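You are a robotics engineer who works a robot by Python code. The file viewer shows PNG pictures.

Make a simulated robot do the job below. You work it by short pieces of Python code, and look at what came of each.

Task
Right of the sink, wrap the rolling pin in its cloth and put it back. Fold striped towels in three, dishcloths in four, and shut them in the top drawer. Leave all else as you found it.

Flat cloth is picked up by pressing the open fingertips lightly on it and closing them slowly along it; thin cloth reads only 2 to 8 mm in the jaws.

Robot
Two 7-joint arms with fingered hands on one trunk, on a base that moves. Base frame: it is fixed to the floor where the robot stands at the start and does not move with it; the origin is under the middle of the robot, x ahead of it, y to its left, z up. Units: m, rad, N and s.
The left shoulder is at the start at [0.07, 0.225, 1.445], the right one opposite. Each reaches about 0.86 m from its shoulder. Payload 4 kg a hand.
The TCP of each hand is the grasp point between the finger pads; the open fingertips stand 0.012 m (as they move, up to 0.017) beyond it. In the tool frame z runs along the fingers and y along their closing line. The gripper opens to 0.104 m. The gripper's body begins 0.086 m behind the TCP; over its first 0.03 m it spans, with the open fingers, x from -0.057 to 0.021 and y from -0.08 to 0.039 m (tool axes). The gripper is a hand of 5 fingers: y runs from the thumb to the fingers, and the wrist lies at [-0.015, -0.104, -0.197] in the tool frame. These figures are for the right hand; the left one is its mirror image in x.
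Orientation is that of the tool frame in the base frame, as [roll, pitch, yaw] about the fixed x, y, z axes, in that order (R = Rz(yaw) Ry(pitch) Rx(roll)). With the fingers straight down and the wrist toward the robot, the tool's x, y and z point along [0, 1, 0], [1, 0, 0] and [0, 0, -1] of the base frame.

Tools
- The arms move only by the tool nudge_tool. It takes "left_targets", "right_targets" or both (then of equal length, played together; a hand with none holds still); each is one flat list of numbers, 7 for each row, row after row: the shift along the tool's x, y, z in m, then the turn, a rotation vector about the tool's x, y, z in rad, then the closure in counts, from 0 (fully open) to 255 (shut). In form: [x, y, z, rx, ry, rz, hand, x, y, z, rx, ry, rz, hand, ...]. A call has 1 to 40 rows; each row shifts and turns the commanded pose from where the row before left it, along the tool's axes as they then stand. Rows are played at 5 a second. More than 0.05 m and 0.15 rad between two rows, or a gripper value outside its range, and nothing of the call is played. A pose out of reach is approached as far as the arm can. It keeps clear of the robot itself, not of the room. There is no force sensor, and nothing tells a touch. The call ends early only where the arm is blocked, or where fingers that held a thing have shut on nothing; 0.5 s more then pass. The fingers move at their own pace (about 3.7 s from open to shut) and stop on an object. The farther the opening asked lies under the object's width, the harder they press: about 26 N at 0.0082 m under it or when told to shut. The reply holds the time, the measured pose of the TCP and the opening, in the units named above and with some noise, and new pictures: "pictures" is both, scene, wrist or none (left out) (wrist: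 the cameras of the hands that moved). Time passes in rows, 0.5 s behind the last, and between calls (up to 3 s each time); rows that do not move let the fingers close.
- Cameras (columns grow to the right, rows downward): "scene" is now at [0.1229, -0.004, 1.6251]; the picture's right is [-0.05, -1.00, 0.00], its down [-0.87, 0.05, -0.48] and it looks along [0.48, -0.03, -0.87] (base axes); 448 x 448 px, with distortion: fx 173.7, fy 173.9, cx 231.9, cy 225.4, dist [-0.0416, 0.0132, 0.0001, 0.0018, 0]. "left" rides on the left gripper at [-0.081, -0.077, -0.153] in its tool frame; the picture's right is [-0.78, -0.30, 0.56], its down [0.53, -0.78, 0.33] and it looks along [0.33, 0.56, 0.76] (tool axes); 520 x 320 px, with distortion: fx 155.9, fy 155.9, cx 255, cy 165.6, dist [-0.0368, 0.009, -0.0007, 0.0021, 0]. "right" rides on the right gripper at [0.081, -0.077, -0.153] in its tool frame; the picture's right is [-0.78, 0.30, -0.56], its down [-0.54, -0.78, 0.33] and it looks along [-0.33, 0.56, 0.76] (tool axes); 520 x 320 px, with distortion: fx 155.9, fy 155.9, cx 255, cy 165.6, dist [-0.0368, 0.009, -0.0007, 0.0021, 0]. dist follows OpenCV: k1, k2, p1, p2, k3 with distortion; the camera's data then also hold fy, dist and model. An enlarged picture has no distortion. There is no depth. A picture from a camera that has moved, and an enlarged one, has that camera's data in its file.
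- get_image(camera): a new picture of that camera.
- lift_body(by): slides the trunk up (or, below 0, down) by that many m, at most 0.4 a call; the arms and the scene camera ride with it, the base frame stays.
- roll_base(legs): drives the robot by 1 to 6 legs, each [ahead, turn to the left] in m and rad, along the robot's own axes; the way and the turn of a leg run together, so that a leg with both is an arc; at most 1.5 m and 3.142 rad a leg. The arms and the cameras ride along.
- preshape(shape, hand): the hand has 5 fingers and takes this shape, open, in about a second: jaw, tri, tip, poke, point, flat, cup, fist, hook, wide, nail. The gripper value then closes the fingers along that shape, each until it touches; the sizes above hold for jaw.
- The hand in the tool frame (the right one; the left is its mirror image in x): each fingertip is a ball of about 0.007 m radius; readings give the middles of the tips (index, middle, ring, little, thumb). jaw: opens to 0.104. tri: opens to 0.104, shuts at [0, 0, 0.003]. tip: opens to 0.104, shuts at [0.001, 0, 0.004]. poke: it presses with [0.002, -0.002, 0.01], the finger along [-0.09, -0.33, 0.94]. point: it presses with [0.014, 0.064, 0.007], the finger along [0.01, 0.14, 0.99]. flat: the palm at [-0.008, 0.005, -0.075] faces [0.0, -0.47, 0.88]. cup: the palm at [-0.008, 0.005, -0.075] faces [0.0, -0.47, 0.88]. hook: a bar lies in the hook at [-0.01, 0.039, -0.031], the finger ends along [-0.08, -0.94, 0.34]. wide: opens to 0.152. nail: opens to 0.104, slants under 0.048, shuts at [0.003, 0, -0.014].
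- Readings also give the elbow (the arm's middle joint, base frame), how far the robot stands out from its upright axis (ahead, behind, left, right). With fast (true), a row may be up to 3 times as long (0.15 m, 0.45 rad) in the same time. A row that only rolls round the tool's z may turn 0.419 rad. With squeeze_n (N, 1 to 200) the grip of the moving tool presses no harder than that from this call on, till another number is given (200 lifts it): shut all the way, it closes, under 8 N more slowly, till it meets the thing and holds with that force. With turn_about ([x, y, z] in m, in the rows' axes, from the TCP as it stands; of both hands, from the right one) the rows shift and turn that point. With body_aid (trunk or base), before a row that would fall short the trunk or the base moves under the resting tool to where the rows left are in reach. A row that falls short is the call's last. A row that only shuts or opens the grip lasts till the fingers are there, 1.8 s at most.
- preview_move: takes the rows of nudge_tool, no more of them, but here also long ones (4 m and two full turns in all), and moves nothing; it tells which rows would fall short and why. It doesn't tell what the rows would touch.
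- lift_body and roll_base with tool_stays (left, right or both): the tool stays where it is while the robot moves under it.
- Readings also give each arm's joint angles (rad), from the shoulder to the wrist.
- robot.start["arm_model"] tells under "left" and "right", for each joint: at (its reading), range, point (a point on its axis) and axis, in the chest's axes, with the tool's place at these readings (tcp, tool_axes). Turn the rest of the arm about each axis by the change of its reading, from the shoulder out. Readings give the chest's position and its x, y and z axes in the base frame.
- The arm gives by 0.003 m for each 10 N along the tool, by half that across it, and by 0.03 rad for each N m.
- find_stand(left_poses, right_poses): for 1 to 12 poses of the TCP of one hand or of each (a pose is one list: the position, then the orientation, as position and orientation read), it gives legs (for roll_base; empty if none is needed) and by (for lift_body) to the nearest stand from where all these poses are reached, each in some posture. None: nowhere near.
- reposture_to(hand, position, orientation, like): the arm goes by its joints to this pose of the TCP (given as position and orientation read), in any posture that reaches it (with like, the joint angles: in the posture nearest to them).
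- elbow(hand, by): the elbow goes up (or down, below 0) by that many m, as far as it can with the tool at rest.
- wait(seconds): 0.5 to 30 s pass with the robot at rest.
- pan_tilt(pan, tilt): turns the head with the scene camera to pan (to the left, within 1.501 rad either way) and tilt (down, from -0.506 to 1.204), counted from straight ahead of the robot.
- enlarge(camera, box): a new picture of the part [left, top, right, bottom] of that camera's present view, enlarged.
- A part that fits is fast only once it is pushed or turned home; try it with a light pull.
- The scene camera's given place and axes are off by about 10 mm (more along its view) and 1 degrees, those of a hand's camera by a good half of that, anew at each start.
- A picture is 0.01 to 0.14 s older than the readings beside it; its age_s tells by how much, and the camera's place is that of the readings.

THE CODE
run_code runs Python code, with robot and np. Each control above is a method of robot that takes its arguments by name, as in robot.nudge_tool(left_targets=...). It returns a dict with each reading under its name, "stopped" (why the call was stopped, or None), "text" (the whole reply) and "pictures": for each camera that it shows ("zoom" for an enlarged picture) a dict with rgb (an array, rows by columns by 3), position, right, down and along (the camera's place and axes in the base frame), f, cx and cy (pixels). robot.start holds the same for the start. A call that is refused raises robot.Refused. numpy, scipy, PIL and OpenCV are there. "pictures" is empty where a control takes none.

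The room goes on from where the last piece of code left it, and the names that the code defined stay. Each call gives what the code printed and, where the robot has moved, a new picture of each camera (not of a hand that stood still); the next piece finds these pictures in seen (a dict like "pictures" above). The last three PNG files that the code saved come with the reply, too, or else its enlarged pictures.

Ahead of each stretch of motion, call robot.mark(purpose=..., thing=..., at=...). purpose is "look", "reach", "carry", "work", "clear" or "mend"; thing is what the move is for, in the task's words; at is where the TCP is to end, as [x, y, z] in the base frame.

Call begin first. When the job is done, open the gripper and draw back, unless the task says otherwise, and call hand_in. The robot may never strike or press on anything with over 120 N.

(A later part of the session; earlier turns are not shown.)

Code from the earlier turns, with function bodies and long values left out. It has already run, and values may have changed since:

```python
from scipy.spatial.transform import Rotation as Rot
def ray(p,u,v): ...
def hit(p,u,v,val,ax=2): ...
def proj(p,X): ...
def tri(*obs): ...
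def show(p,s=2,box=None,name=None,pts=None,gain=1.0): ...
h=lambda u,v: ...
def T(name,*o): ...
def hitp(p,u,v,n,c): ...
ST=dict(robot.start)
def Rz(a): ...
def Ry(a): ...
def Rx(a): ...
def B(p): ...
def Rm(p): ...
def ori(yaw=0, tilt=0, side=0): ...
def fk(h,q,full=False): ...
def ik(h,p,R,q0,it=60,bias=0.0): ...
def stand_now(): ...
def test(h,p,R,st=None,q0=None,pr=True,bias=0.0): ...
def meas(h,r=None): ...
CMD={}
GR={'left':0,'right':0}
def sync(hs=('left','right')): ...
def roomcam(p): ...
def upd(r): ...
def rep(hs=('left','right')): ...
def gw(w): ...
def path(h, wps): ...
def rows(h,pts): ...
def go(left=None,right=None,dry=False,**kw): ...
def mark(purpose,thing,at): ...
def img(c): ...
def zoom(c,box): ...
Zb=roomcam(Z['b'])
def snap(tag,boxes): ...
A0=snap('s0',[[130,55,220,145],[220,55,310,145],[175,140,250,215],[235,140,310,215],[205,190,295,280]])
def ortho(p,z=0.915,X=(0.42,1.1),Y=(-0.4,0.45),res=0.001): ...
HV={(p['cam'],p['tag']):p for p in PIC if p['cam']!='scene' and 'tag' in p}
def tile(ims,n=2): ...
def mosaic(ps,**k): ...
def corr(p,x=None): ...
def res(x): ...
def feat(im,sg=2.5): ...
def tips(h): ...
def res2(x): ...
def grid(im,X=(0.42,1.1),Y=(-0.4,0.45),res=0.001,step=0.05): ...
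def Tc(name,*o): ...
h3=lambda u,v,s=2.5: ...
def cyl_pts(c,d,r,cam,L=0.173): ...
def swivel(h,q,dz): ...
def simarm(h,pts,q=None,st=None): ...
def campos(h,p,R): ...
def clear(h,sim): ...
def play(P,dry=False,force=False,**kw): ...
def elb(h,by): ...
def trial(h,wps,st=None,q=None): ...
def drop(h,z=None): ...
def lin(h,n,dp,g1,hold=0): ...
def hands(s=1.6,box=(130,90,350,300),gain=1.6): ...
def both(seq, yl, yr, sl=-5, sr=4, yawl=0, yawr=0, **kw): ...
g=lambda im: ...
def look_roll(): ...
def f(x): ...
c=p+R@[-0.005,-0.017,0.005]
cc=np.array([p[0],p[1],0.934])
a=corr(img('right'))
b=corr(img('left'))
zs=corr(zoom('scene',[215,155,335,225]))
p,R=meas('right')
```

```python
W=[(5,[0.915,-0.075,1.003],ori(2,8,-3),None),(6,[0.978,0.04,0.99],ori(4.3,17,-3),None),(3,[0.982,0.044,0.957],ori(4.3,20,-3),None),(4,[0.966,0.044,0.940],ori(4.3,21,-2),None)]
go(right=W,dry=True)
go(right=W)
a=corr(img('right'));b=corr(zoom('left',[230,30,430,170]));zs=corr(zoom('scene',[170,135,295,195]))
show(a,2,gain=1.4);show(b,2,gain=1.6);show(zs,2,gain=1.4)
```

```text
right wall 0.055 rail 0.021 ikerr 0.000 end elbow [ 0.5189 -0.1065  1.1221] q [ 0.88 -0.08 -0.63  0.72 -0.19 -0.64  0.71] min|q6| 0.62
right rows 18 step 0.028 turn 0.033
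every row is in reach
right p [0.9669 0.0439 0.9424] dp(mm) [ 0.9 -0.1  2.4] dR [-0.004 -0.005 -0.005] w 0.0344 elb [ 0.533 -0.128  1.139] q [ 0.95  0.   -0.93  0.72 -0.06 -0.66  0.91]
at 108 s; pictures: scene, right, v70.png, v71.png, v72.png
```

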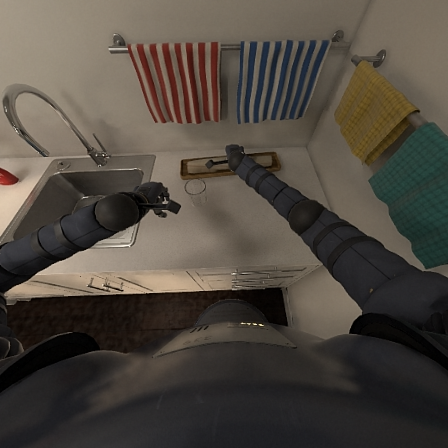

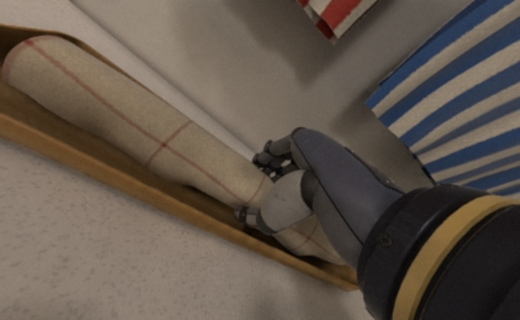

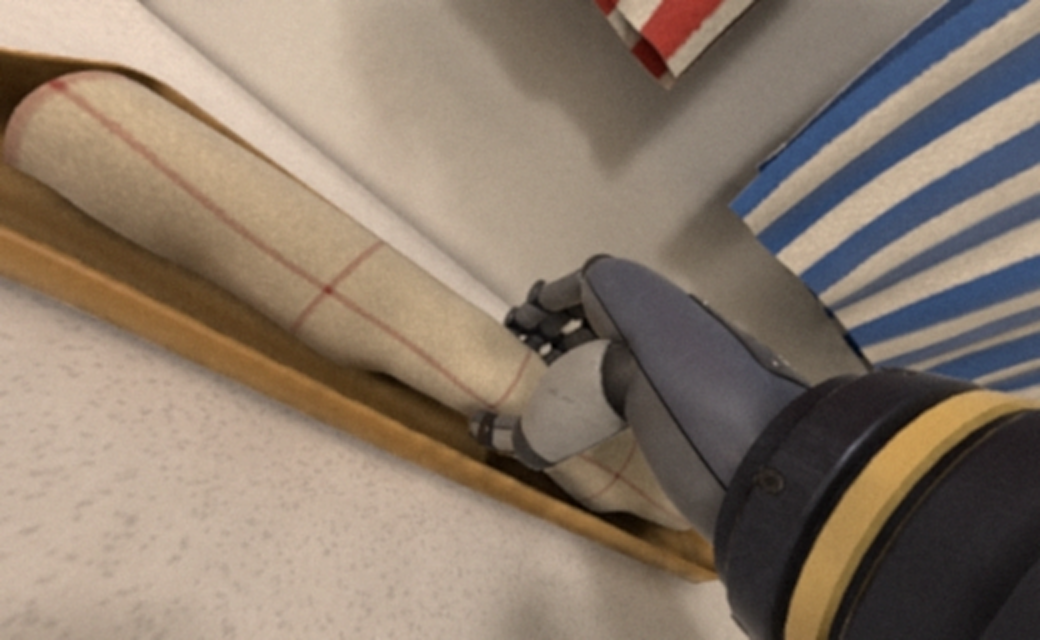

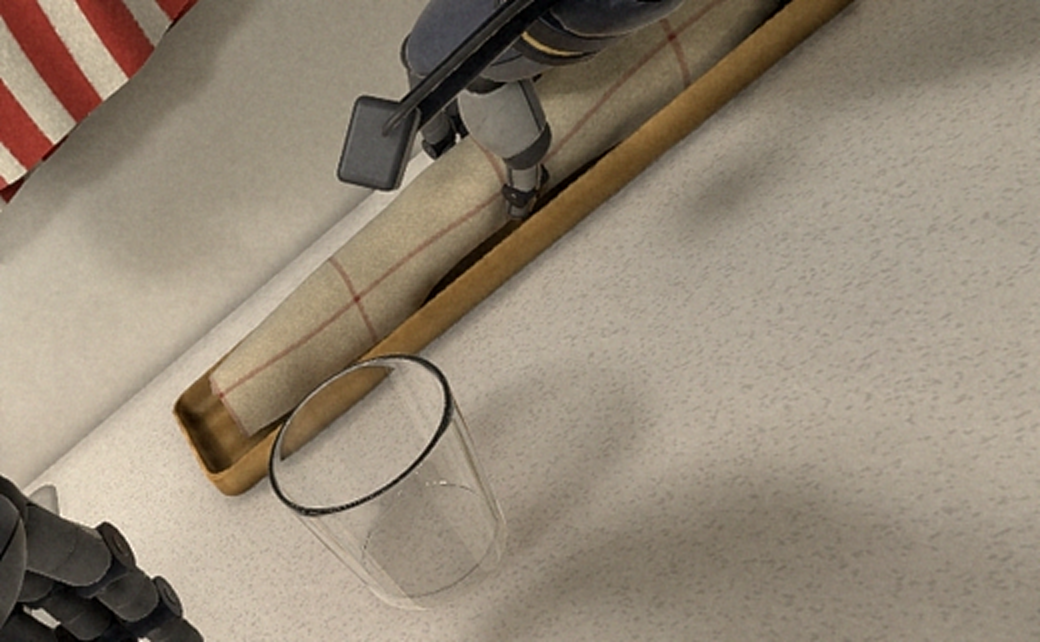

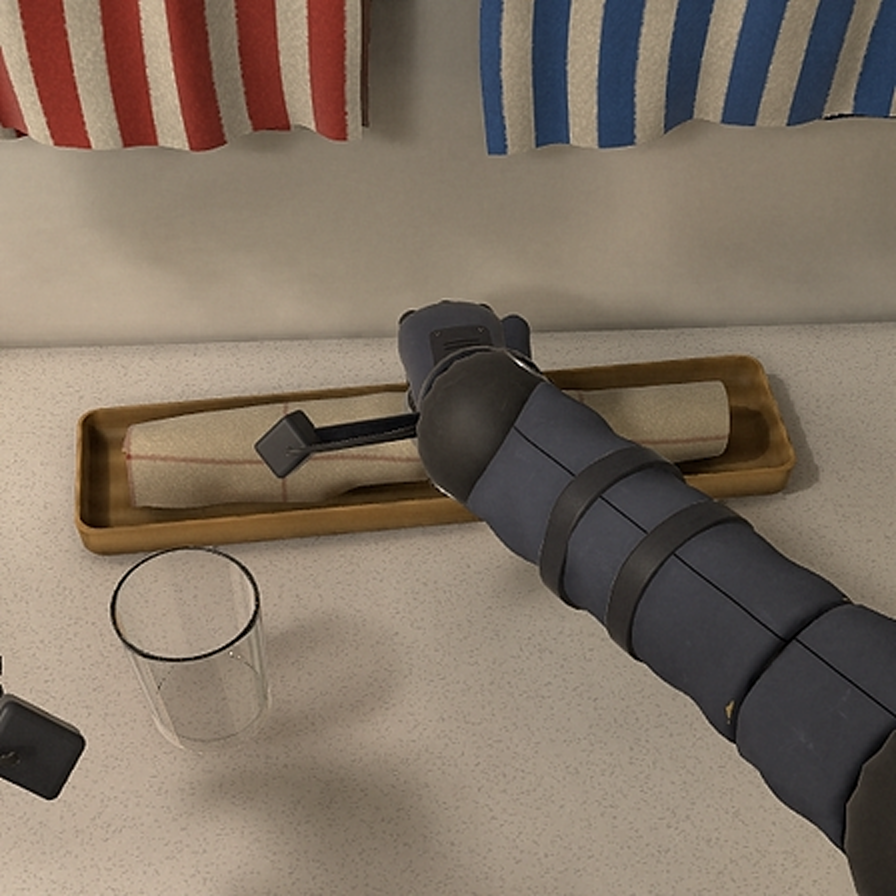

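```python
mark('clear','rolling pin in its cloth',[0.88,0.02,1.07])
go(right=[(5,[0.966,0.044,0.9425],ori(4.3,19,-1),gw(0.058)),(1,None,None,None),(3,[0.952,0.044,0.99],None,None),(5,[0.88,0.02,1.07],ori(4,30,0),gw(0.04))])
```

```text
right p [0.8799 0.0205 1.071 ] dp(mm) [-0.1  0.5  1. ] dR [-0.003 -0.005 -0.001] w 0.0397 elb [ 0.492 -0.231  1.106] q [ 0.79  0.31 -0.87  1.6  -0.08 -1.07  0.91]
at 111 s; pictures: scene, right
```

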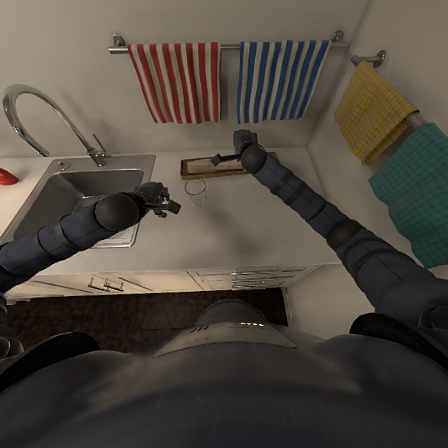

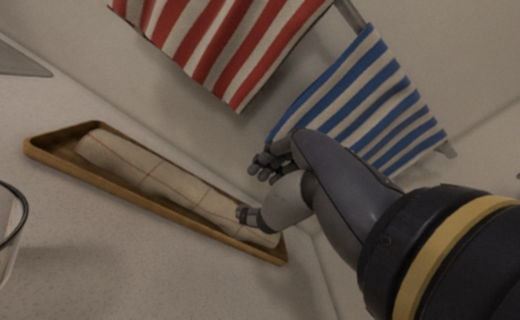

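```python
zs=corr(zoom('scene',[170,135,295,195]));a=img('right');b=img('left')
t1=zoom('scene',[105,25,230,135]);t2=zoom('scene',[228,22,353,135])
show(zs,2,gain=1.4);show(np.hstack([b['rgb'],a['rgb']]),2,gain=1.5);show(np.hstack([t1['rgb'],t2['rgb']]),2,gain=1.4)
```

```text
at 111 s; pictures: v73.png, v75.png
```

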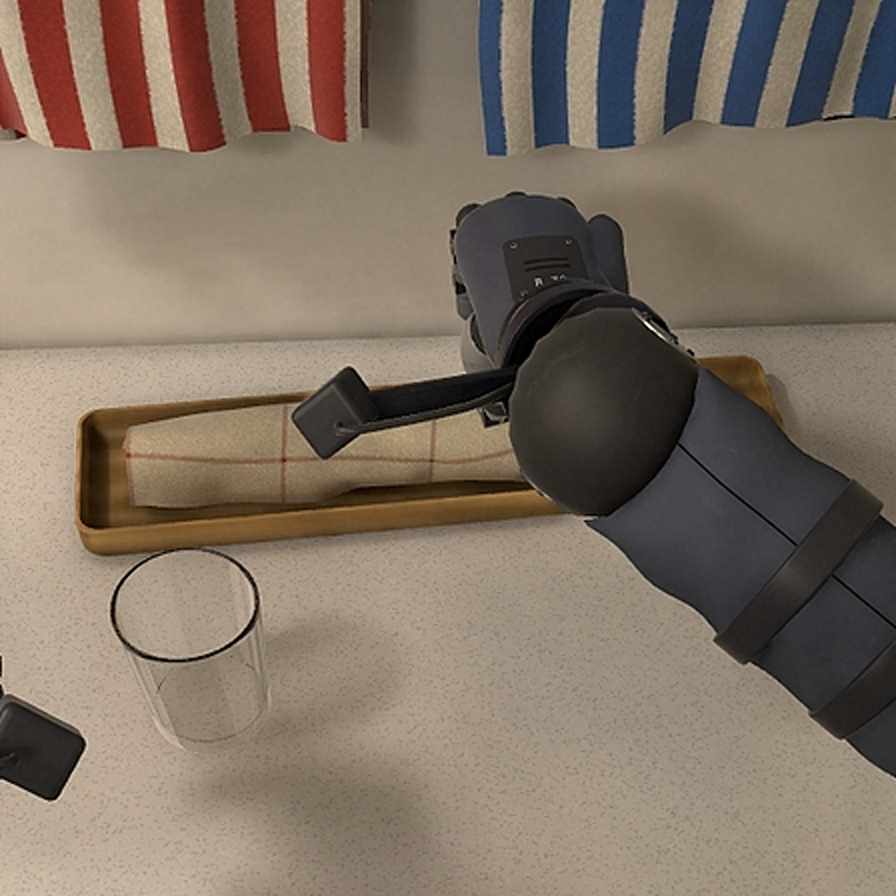

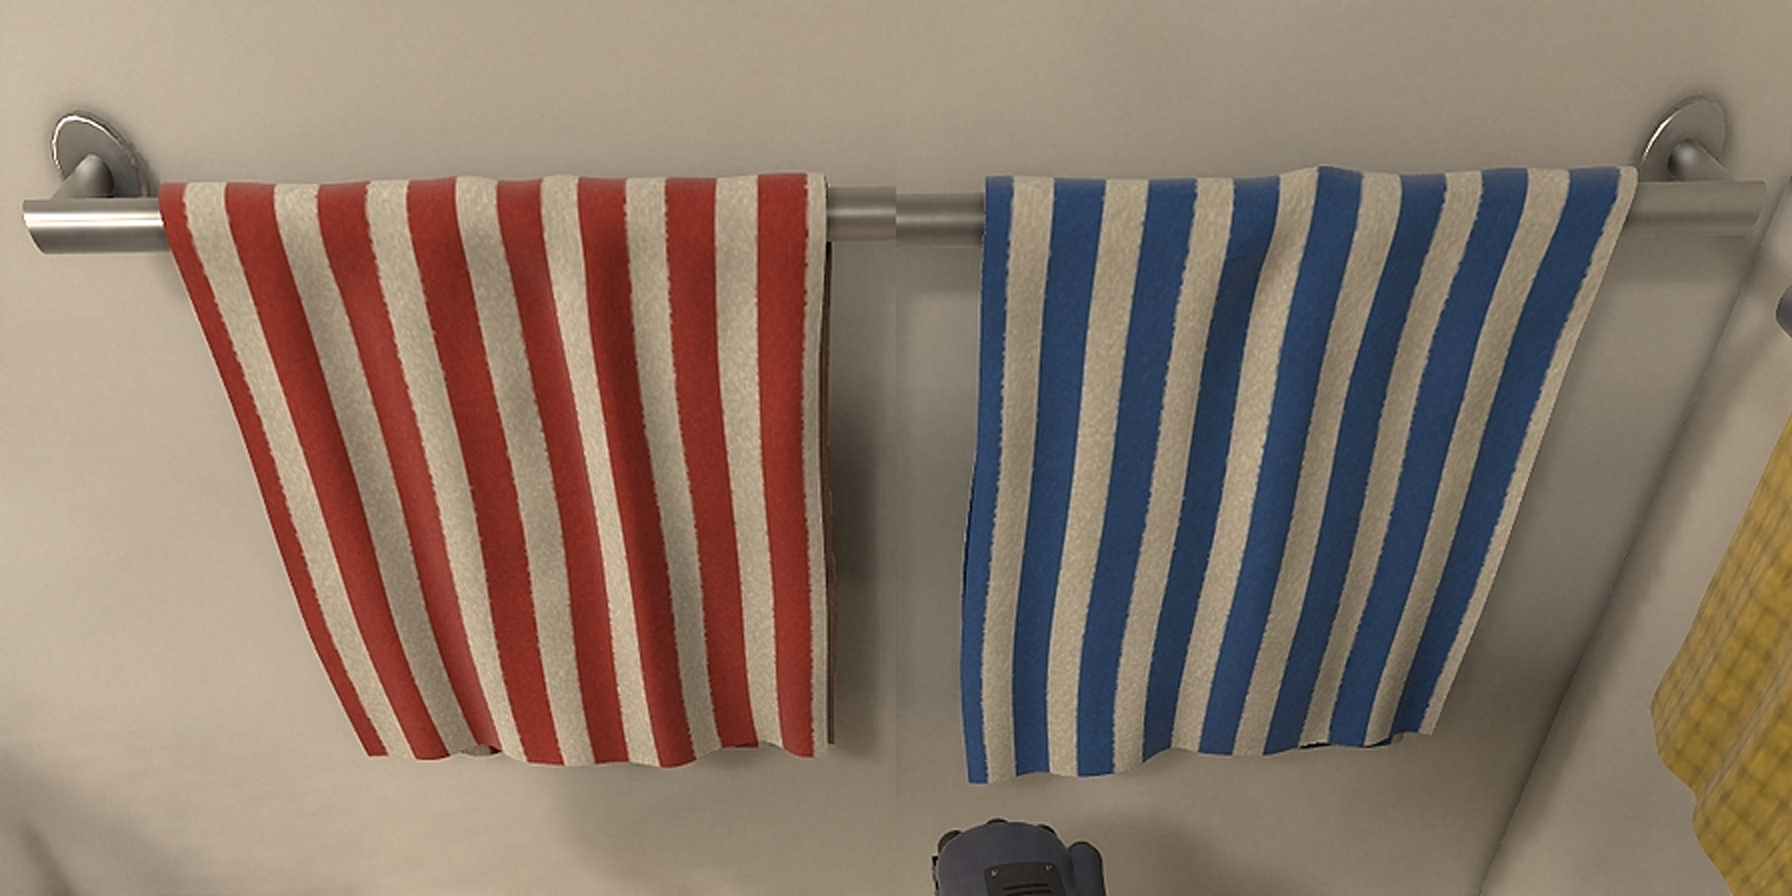

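```python
r1=zoom('right',[95,0,295,150]);r2=zoom('right',[255,0,465,180]);l1=zoom('left',[90,0,290,110])
show(np.hstack([r1['rgb'],r2['rgb']]),1.7,gain=1.6);show(l1,2,gain=1.6);show(np.hstack([A0[0]['rgb'],A0[1]['rgb']]),2,gain=1.4)
```

```text
at 111 s; pictures: v76.png, v77.png, v78.png
```

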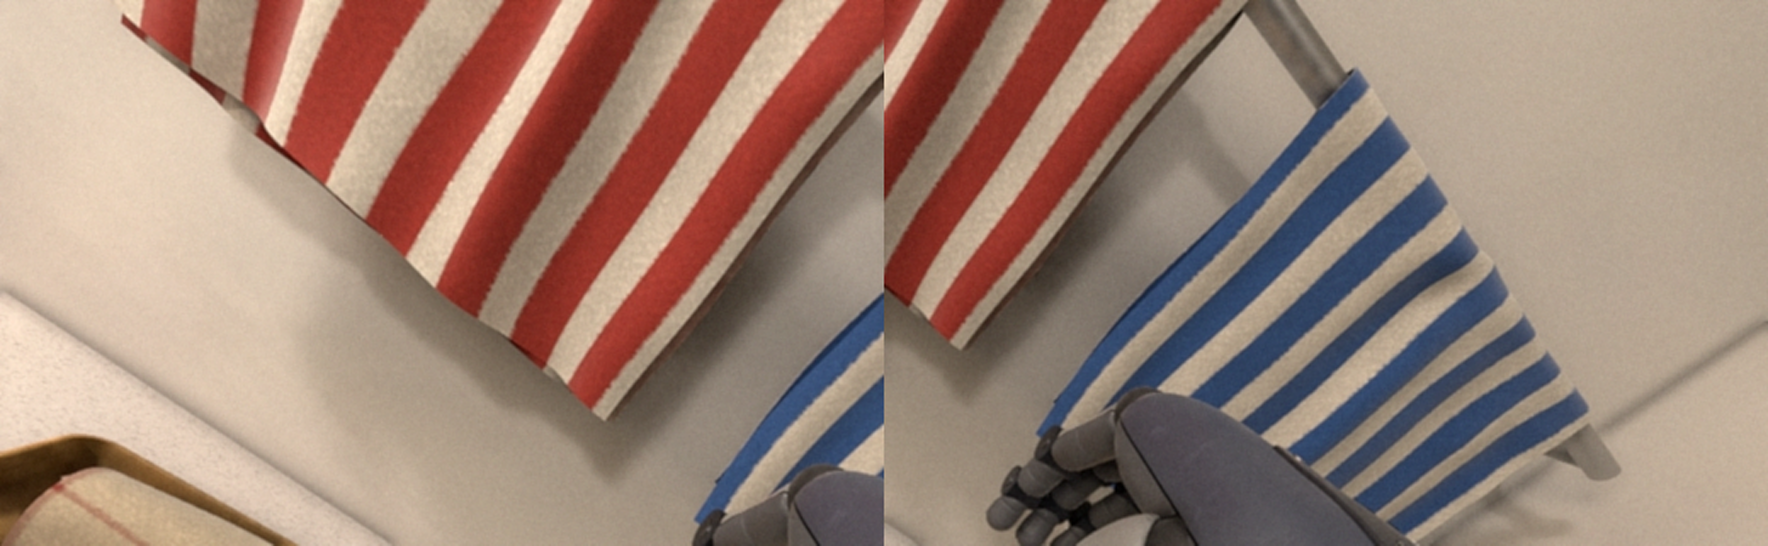

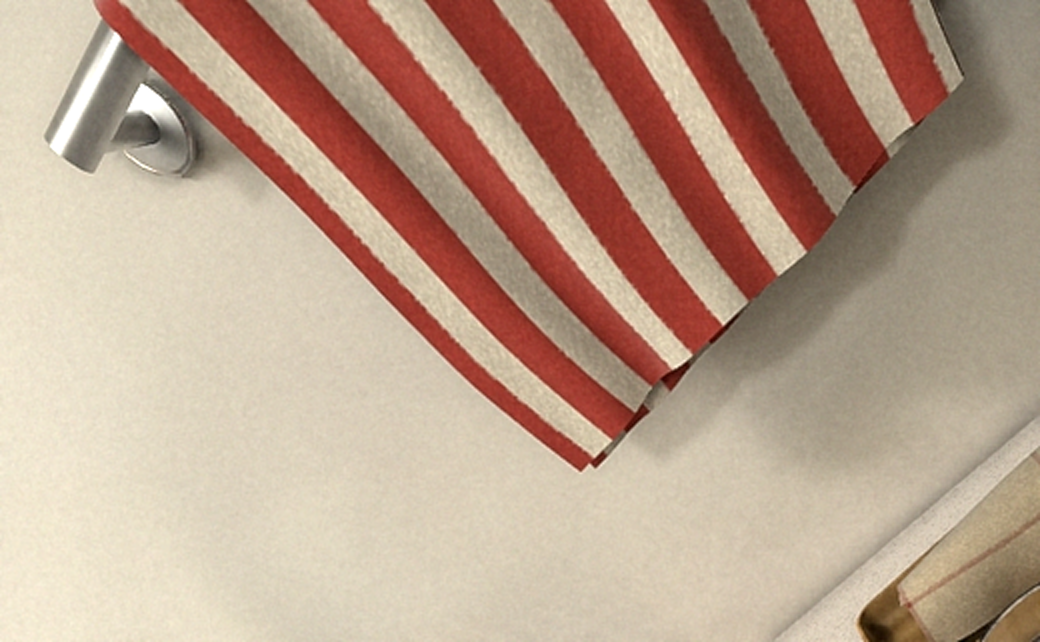

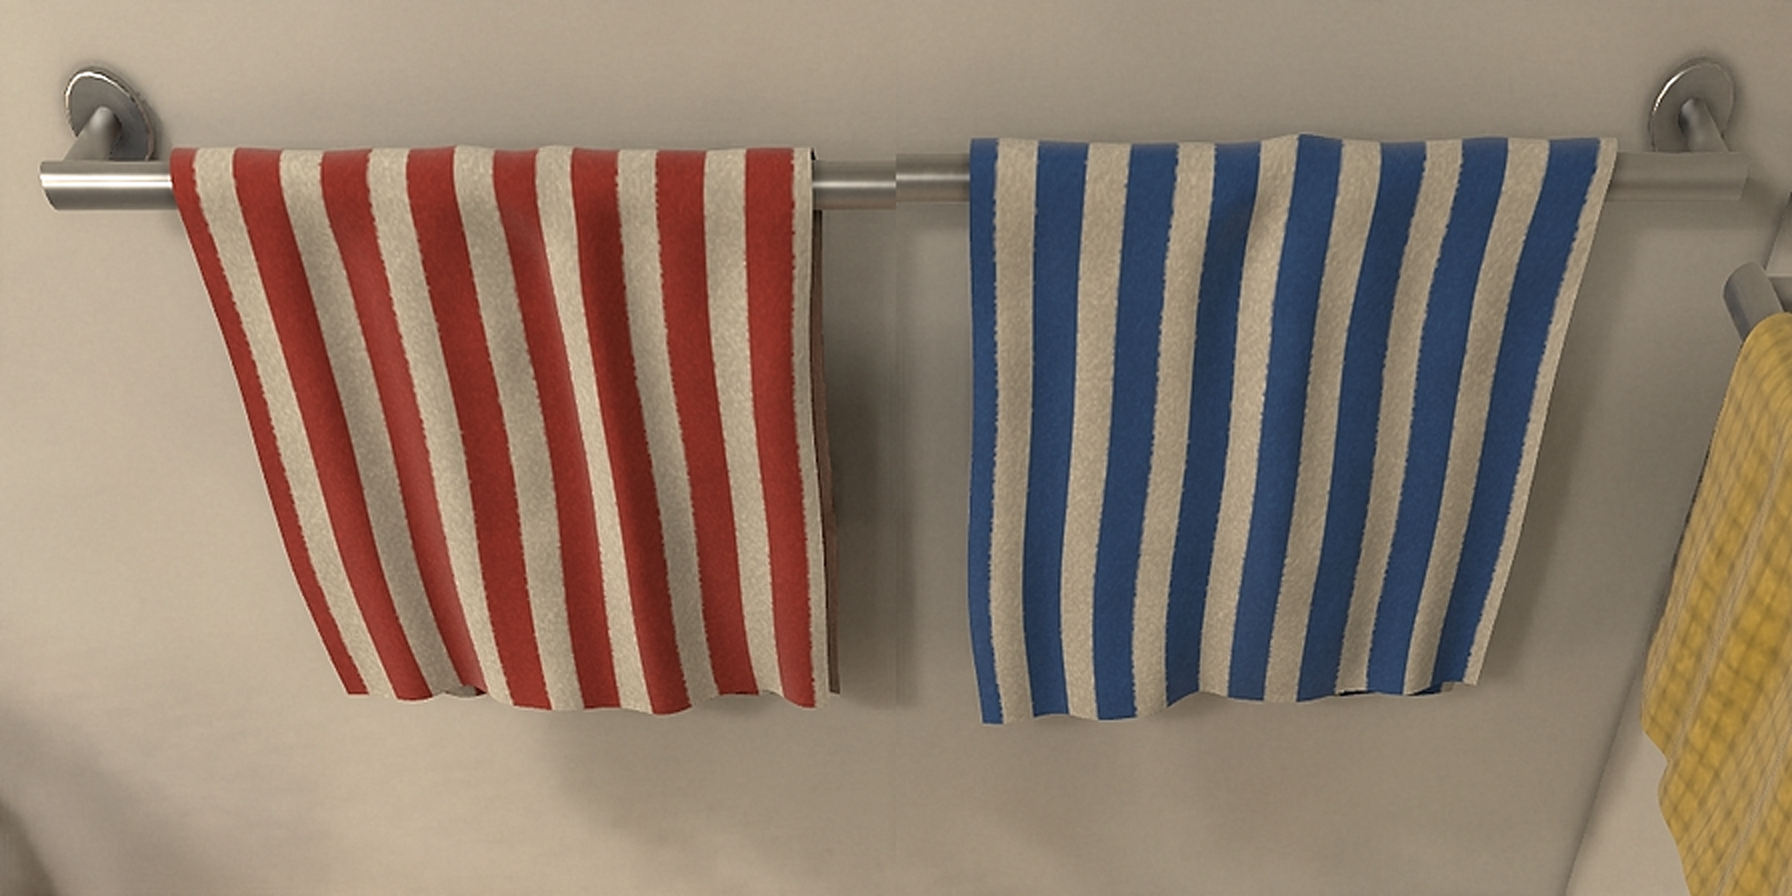

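```python
g17=lambda u,v:((u+.5)/1.7-.5,(v+.5)/1.7-.5)
Tc('rail L end',(t1,*h(34,226)),(l1,*h(70,158)),(A0[0],*h(48,185)))
Tc('rail R end',(t2,*h(1757-896,207)),(r2,*g17(1603-884,473)),(A0[1],*h(1744-896,175)))
Tc('post L wall',(t1,*h(95,172)),(l1,*h(145,127)),(A0[0],*h(103,122)))
Tc('red BL',(t1,*h(367,756)),(l1,*h(582,471)),(A0[0],*h(346,693)))
Tc('red BR',(t1,*h(826,757)),(l1,*h(963,78)),(r1,*g17(606,421)))
Tc('blue BL',(t2,*h(969-896,783)),(r1,*g17(696,519)),(A0[1],*h(982-896,723)))
Tc('blue TL',(t2,*h(986-896,190)),(r2,*g17(1353-884,71)),(A0[1],*h(971-896,150)))
for n,p,uv in[('redTL',t1,(163,215)),('redTR',t1,(826,205)),('blueTL',t2,(984-896,212)),('blueTR',t2,(1630-896,198)),('blueBR',t2,(1432-896,735))]:
    print(n,hit(corr(p),*h(*uv),1.026,0))
print(hit(corr(t1),*h(100,198),1.035,0),hit(corr(t1),*h(100,253),1.035,0))
```

```text
rail L end [1.0439 0.4016 1.3185] [0.0003, 0.0001, 0.0002]
rail R end [ 1.0335 -0.3204  1.3201] [0.0007, 0.0005, 0.0003]
post L wall [1.1078 0.393  1.3189] [0.0002, 0.0012, 0.001]
red BL [1.0362 0.3463 1.1023] [0.0006, 0.0014, 0.0009]
red BR [1.0228 0.0824 1.101 ] [0.0008, 0.0009, 0.0015]
blue BL [1.022  0.0106 1.0914] [0.0002, 0.0001, 0.0001]
blue TL [1.0327 0.0102 1.3296] [0.0006, 0.0002, 0.0005]
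redTL [1.026  0.3399 1.3257]
redTR [1.026  0.0695 1.325 ]
blueTL [1.026  0.0112 1.3243]
blueTR [ 1.026  -0.2602  1.3248]
blueBR [ 1.026  -0.2566  1.1078]
[1.035  0.3659 1.3287] [1.035  0.3753 1.3125]
at 111 s; pictures: none, as the robot has not moved
```

```python
def prev(h,wps):
    p,R=CMD[h];out=[]
    for p1,R1 in wps:
        p1=np.array(p1,float);out+=list(R.T@(p1-p))+list(Rot.from_matrix(R.T@R1).as_rotvec())+[GR[h]];p,R=p1,R1
    return robot.preview_move(**{h+'_targets':[float(v) for v in out]})['text'].split('\n')[0][:330]
st=stand_now()
for z in(0.85,0.75):
  for x in(0.16,0.10,0.04,-0.02):
    # left hand, fingers pointing down and to the right, tip before the column's middle
    R_=ori(-90,30,0)
    print(z,x,prev('left',[([0.6,0.4,1.0],ori(-45,20)),([st[0]+0.25,st[1]+0.1,z],R_),([st[0]+x,st[1]+0.02,z],R_)]))
```

```text
0.85 0.16 every row is in reach
0.85 0.1 every row is in reach
0.85 0.04 every row is in reach
0.85 -0.02 every row is in reach
0.75 0.16 every row is in reach
0.75 0.1 every row is in reach
0.75 0.04 every row is in reach
0.75 -0.02 every row is in reach
at 111 s; pictures: scene
```

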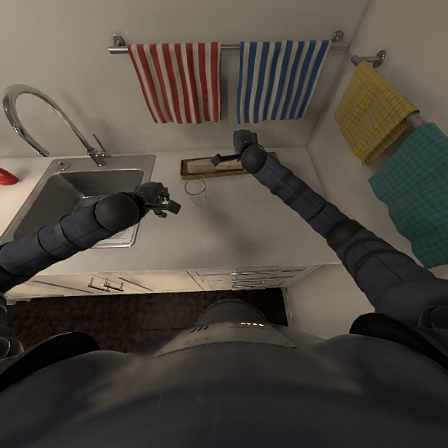

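```python
R_=ori(-90,30,0)
for z,x in[(0.75,-0.08),(0.75,-0.14),(0.75,-0.2),(0.75,-0.26),(0.92,0.04),(1.0,0.04),(1.0,0.12),(1.1,0.1),(1.1,0.16)]:
    print(z,x,prev('left',[([0.6,0.4,1.0],ori(-45,20)),([st[0]+0.27,st[1]+0.1,z],R_),([st[0]+x,st[1]+0.02,z],R_)]))
show(np.hstack([HV['right','s0']['rgb'],HV['left','s0']['rgb']]),1.7,gain=1.8)
```

```text
0.75 -0.08 left hand would fall short: row 3 (row 3: the arm would meet the robot's body; short by 0.048 m and 0.0 rad; no clear posture reaches the last pose from here; it does with the base -0.1 m ahead and 0.0 to the left; with body_aid the robot looks for a place from which the rows are in reach)
0.75 -0.14 left hand would fall short: row 3 (row 3: the arm would meet the robot's body; short by 0.107 m and 0.0 rad; no clear posture reaches the last pose from here; it does with the base 0.1 m ahead and 0.0 to the left; with body_aid the robot looks for a place from which the rows are in reach)
0.75 -0.2 left hand would fall short: row 3 (row 3: the arm would meet the robot's body; short by 0.168 m and 0.0 rad; no clear posture reaches the last pose from here; it does with the base 0.1 m ahead and 0.0 to the left; with body_aid the robot looks for a place from which the rows are in reach)
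0.75 -0.26 left hand would fall short: row 3 (row 3: the arm would meet the robot's body; short by 0.228 m and 0.0 rad; another posture of the arm reaches the last pose; with body_aid the robot looks for a place from which the rows are in reach)
0.92 0.04 every row is in reach
1.0 0.04 left hand would fall short: row 3 (row 3: joint 4 at its end (1 is at the shoulder); short by 0.141 m and 0.0 rad; the last pose is in reach with the trunk moved by 0.05 m; with body_aid the robot looks for a place from which the rows are in reach)
1.0 0.12 left hand would fall short: row 3 (row 3: joint 4 at its end (1 is at the shoulder); short by 0.063 m and 0.0 rad; the last pose is in reach with the trunk moved by 0.05 m; with body_aid the robot looks for a place from which the rows are in reach)
1.1 0.1 left hand would fall short: row 3 (row 3: joint 4 at its end (1 is at the shoulder); short by 0.177 m and 0.0 rad; the last pose is in reach with the trunk moved by -0.55 m; with body_aid the robot looks for a place from which the rows are in reach)
1.1 0.16 left hand would fall short: row 3 (row 3: joint 4 at its end (1 is at the shoulder); short by 0.124 m and 0.0 rad; the last pose is in reach with the trunk moved by -0.4 m; with body_aid the robot looks for a place from which the rows are in reach)
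at 111 s; pictures: scene, v79.png
```

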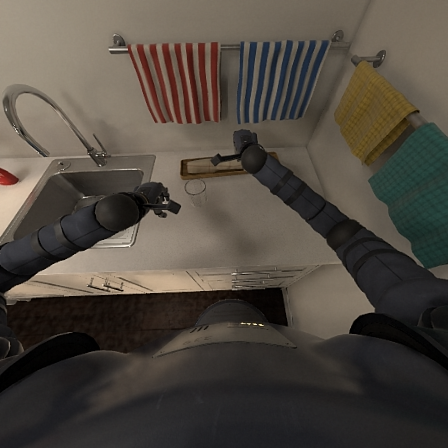

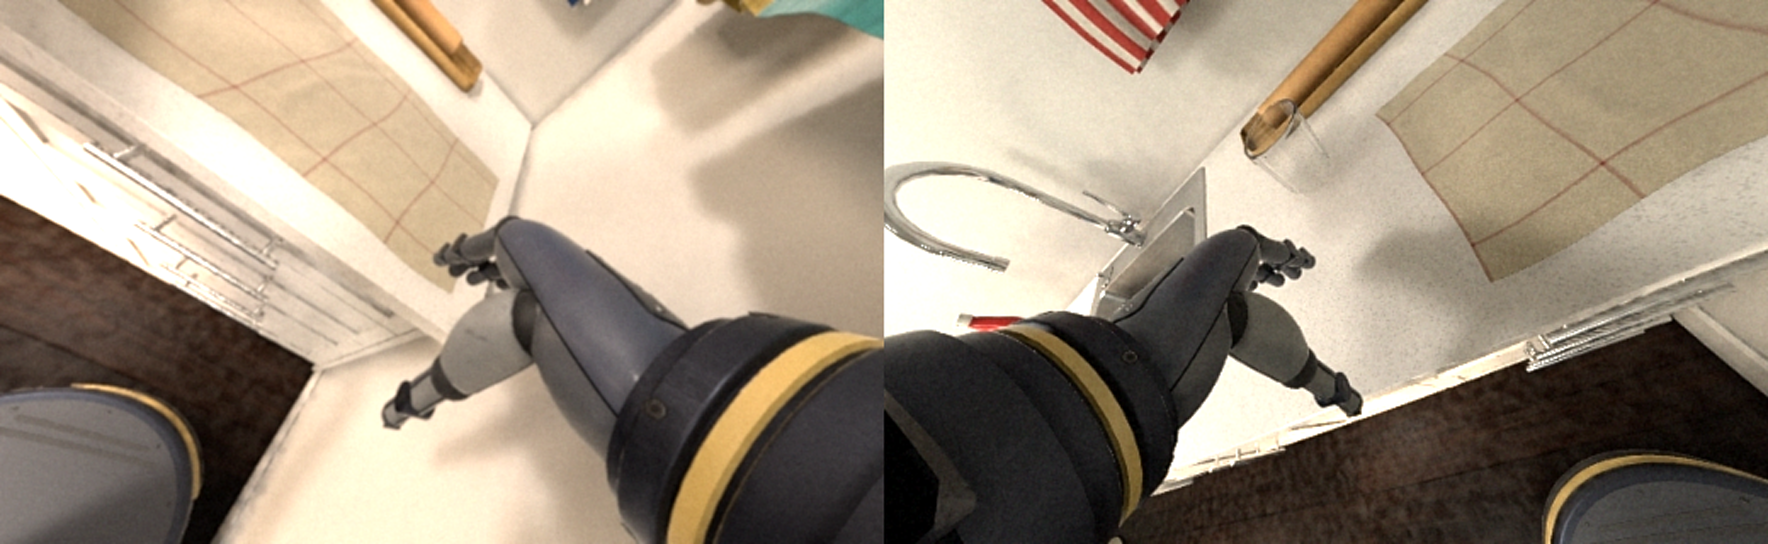

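```python
mark('look','towels and floor behind',CMD['right'][0])
r=upd(robot.pan_tilt(pan=1.4,tilt=0.7));pl=roomcam(r['pictures']['scene']);pl['cam']='scene'
zl1=zoom('scene',[200,40,400,240])
show(pl,2,gain=1.3);show(zl1,2,gain=1.3)
```

```text
at 113 s; pictures: scene, v80.png, v81.png
```

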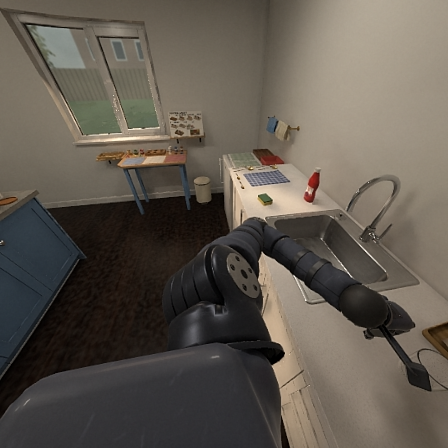

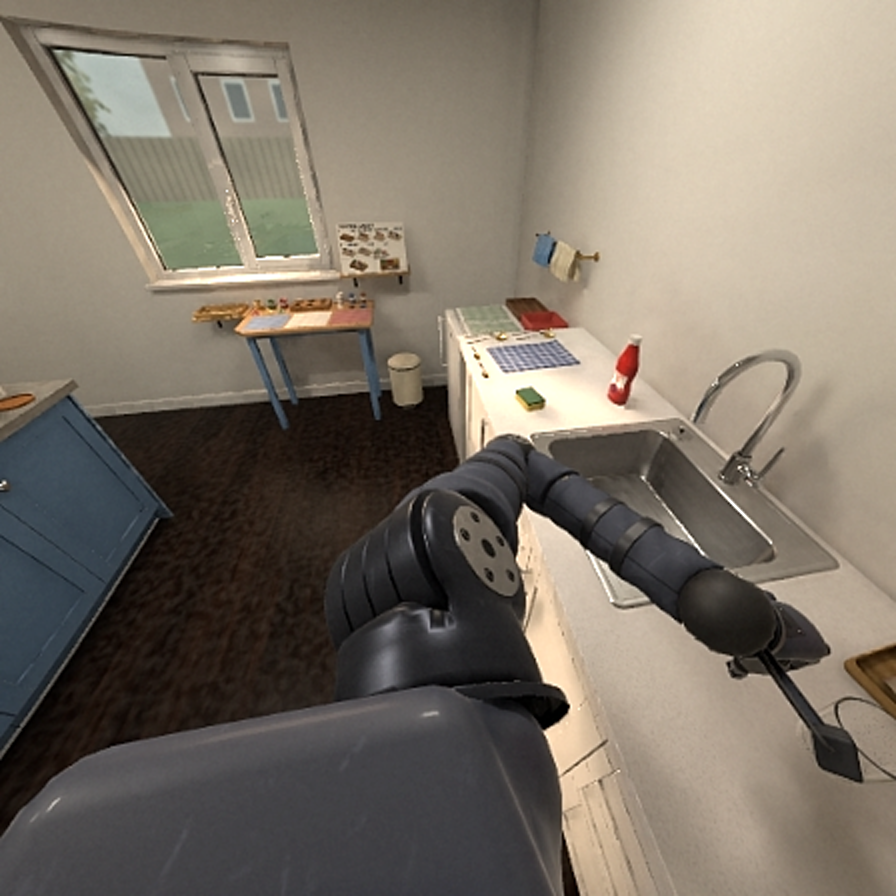

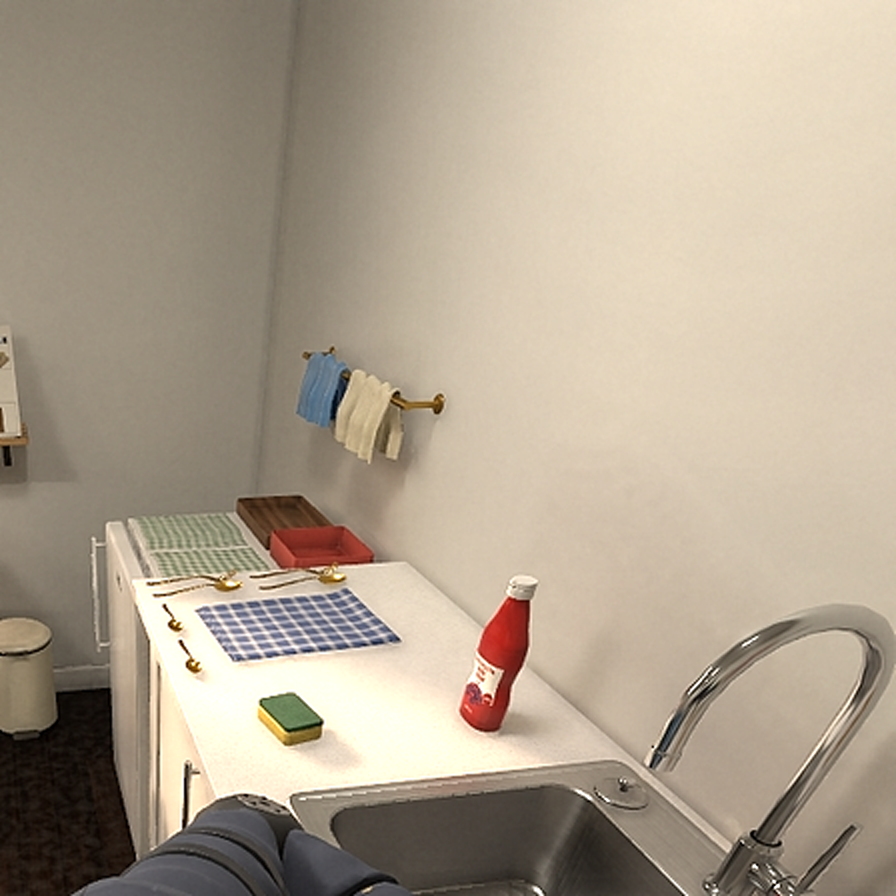

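```python
print(hit(corr(pl),*h(170,517),0),hit(corr(pl),*h(2,762),0))
r=upd(robot.pan_tilt(pan=-0.054,tilt=1.065))
def sim_seq(h,wps,st,q=None):
    q=ST[h+'_joint angles'] if q is None else q
    for p,R in wps:
        q,e,P=test(h,p,R,st=st,q0=q)
    return q
st=(-0.08,0.08,0.0,1.32)
for t in(55,65):
    sim_seq('right',[([0.615,0.02,1.07],ori(4,30)),([0.45,-0.03,0.95],ori(0,45)),([0.42,-0.03,0.85],ori(0,t)),([0.485,-0.03,0.81],ori(0,t)),([0.35,-0.03,0.81],ori(0,t)),([0.25,-0.03,0.81],ori(0,t)),([0.13,-0.03,0.81],ori(0,t))],st)
    print()
```

```text
[-1.204   1.7011  0.    ] [-1.2555  0.6552 -0.    ]
right [0.615 0.02  1.07 ] err 0.000 q [ 0.8   0.31 -0.87  1.59 -0.07 -1.07  0.91] elb [ 0.227 -0.23   1.106] wr [ 0.428 -0.008  1.189]
right [ 0.45 -0.03  0.95] err 0.000 q [ 0.16  0.51 -0.92  1.9  -0.96 -0.96  1.46] elb [ 0.05  -0.293  1.031] wr [ 0.237 -0.045  1.016]
right [ 0.42 -0.03  0.85] err 0.000 q [ 0.08  0.42 -1.01  1.48 -1.58 -0.99  2.07] elb [ 0.024 -0.263  1.013] wr [ 0.199 -0.045  0.878]
right [ 0.485 -0.03   0.81 ] err 0.000 q [ 0.25  0.29 -1.04  1.12 -1.64 -0.95  2.28] elb [ 0.078 -0.223  1.011] wr [ 0.264 -0.045  0.838]
right [ 0.35 -0.03  0.81] err 0.000 q [-0.03  0.42 -1.08  1.42 -1.71 -1.12  2.19] elb [-0.009 -0.263  1.011] wr [ 0.129 -0.045  0.838]
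right [ 0.25 -0.03  0.81] err 0.000 q [-0.2   0.47 -1.15  1.51 -1.81 -1.28  2.18] elb [-0.063 -0.278  1.022] wr [ 0.029 -0.045  0.838]
right [ 0.13 -0.03  0.81] err 0.000 q [-0.39  0.48 -1.24  1.48 -1.95 -1.48  2.22] elb [-0.118 -0.28   1.038] wr [-0.091 -0.045  0.838]

right [0.615 0.02  1.07 ] err 0.000 q [ 0.8   0.31 -0.87  1.59 -0.07 -1.07  0.91] elb [ 0.227 -0.23   1.106] wr [ 0.428 -0.008  1.189]
right [ 0.45 -0.03  0.95] err 0.000 q [ 0.16  0.51 -0.92  1.9  -0.96 -0.96  1.46] elb [ 0.05  -0.293  1.031] wr [ 0.237 -0.045  1.016]
right [ 0.42 -0.03  0.85] err 0.000 q [ 0.11  0.37 -1.06  1.3  -1.8  -1.15  2.28] elb [ 0.034 -0.247  1.009] wr [ 0.197 -0.045  0.839]
right [ 0.485 -0.03   0.81 ] err 0.000 q [ 0.29  0.21 -1.09  0.88 -1.84 -1.14  2.52] elb [ 0.091 -0.196  1.01 ] wr [ 0.262 -0.045  0.799]
right [ 0.35 -0.03  0.81] err 0.000 q [ 0.01  0.35 -1.12  1.22 -1.89 -1.29  2.36] elb [ 0.002 -0.241  1.004] wr [ 0.127 -0.045  0.799]
right [ 0.25 -0.03  0.81] err 0.000 q [-0.16  0.4  -1.18  1.31 -1.97 -1.44  2.33] elb [-0.053 -0.256  1.012] wr [ 0.027 -0.045  0.799]
right [ 0.13 -0.03  0.81] err 0.000 q [-0.34  0.4  -1.25  1.28 -2.08 -1.64  2.33] elb [-0.109 -0.257  1.025] wr [-0.093 -0.045  0.799]
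at 115 s; pictures: scene
```

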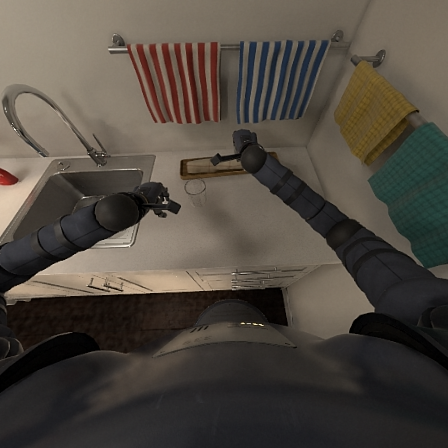

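```python
mark('reach','top drawer',[0.485,-0.03,0.81])
elb('right',-0.055)
r=upd(robot.roll_base(legs=[[-0.265,0]]));print(stand_now());sync()
Rd=ori(-0.7,58)
W=[(7,[0.45,-0.02,0.98],ori(0,44),gw(0.04)),(6,[0.41,-0.028,0.86],Rd,None),(4,[0.44,-0.03,0.825],Rd,None)]
go(right=W,dry=True)
zs=zoom('scene',[205,195,295,260]);show(zs,2,gain=1.5)
```

```text
right p [0.8801 0.0212 1.071 ] dp(mm) [0.1 1.2 1. ] dR [-0.003 -0.004  0.   ] w 0.04 elb [ 0.456 -0.159  1.056] q [ 0.6   0.08 -0.51  1.6  -0.18 -1.03  0.54]
STOPPED: stopped in leg 1: the robot was blocked (the scanner: something stands in the base's way); the commanded pose is now the measured one
(np.float64(-0.05390665251757714), np.float64(0.07975539363798034), np.float64(0.004787077175005906), np.float64(1.3191000000000002))
right wall 0.091 rail 0.147 ikerr 0.000 end elbow [ 0.0002 -0.203   0.9942] q [-0.1   0.21 -0.67  1.33 -2.06 -0.84  2.3 ] min|q6| 0.47
right rows 17 step 0.042 turn 0.054
every row is in reach
at 123 s; pictures: scene, right, left, v82.png
```

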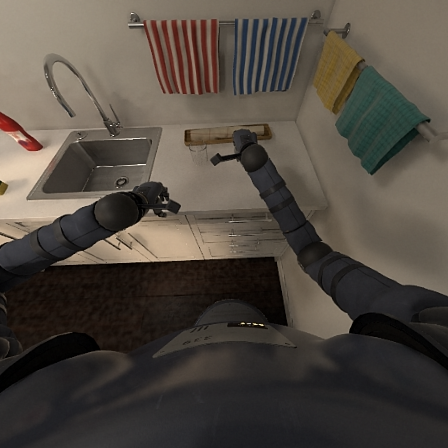

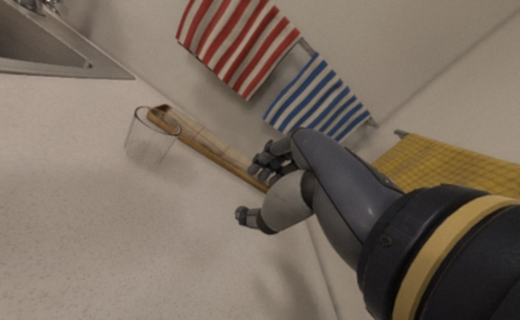

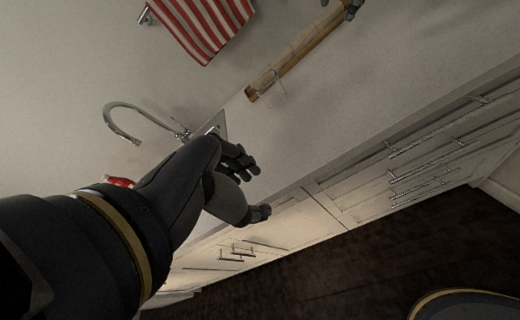

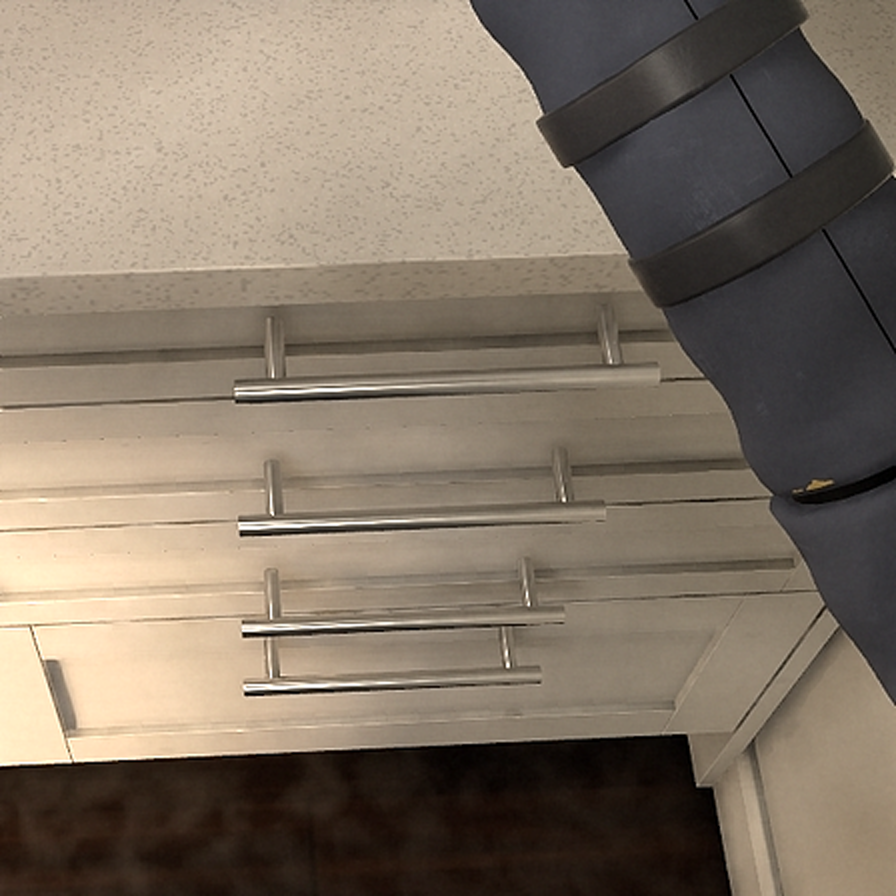

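```python
l2=zoom('left',[370,70,520,220]);show(l2,2,gain=1.9)
```

```text
at 123 s; pictures: v83.png
```

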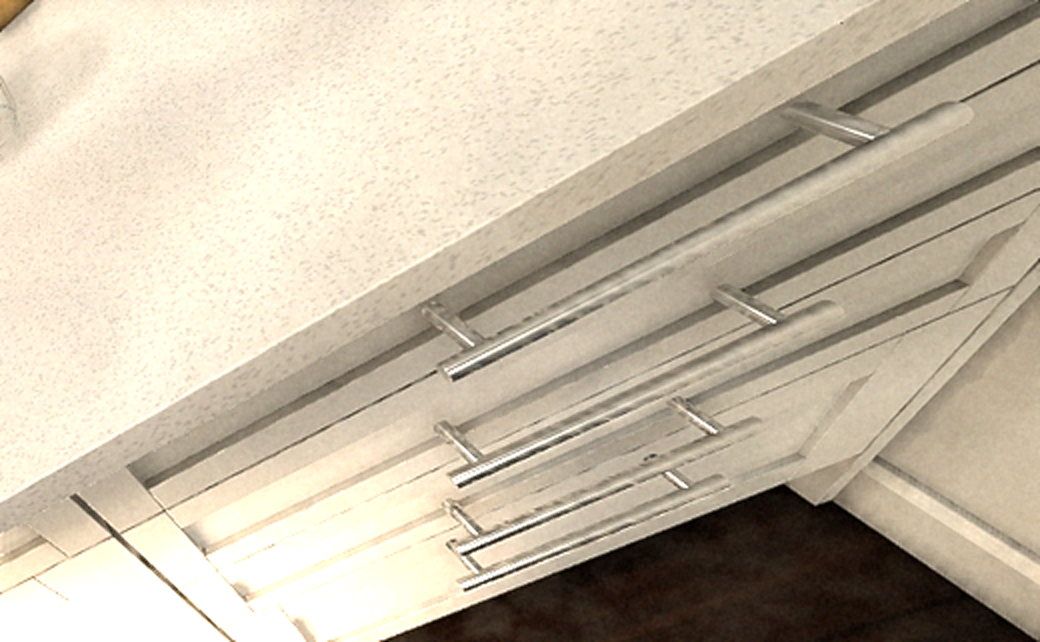

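```python
Tc('hL',(zs,*h(235,392)),(l2,*h(446,373)),(Zb,156,188))
Tc('hR',(zs,*h(659,374)),(l2,*h(962,112)),(Zb,313,186))
Tc('postL',(zs,*h(274,321)),(l2,*h(431,309)))
Tc('postR',(zs,*h(606,309)),(l2,*h(799,112)))
print('counter top edge',hit(corr(zs),*h(400,263),0.910),'lower edge',hit(corr(zs),*h(400,300),0.486,0))
print('drawer bottom',hit(corr(zs),*h(200,401),0.52,0),hit(corr(l2),*h(75,496),0.52,0),hit(corr(zs),*h(835,600),0.52,0))
```

```text
hL [0.4863 0.0649 0.8072] [0.0007, 0.0003, 0.0006]
hR [ 0.485  -0.134   0.8074] [0.0006, 0.0014, 0.0009]
postL [0.5251 0.0448 0.8052] [0.0012, 0.0012]
postR [ 0.5222 -0.1148  0.8058] [0.0016, 0.0016]
counter top edge [ 0.4854 -0.0051  0.91  ] lower edge [ 0.486  -0.0071  0.8809]
drawer bottom [0.52   0.0824 0.7432] [0.52   0.2635 0.8227] [ 0.52   -0.3341  0.4346]
at 123 s; pictures: none, as the robot has not moved
```

```python
W=[(7,[0.45,-0.015,0.98],ori(0,44),gw(0.035)),(6,[0.415,-0.022,0.865],Rd,gw(0.03)),(4,[0.462,-0.022,0.822],Rd,None),(3,[0.489,-0.022,0.805],Rd,None)]
go(right=W)
a=corr(zoom('right',[150,90,350,280]));print(tips('right'))
show(a,2,gain=1.7,pts=np.array([[0.4857,y,0.807] for y in np.arange(-0.13,0.07,0.02)]))
```

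```text
right p [ 0.4893 -0.0219  0.8048] dp(mm) [ 0.3  0.1 -0.2] dR [ 0.001 -0.003 -0.003] w 0.0316 elb [ 0.07  -0.197  0.998] q [ 0.12  0.2  -0.85  1.08 -1.92 -0.94  2.36]
[[ 0.5044 -0.0163  0.821 ]
 [ 0.5045 -0.0334  0.8213]
 [ 0.5006 -0.049   0.8247]
 [ 0.4915 -0.0642  0.8317]
 [ 0.4792 -0.022   0.7836]]
at 127 s; pictures: scene, right, v84.png
```

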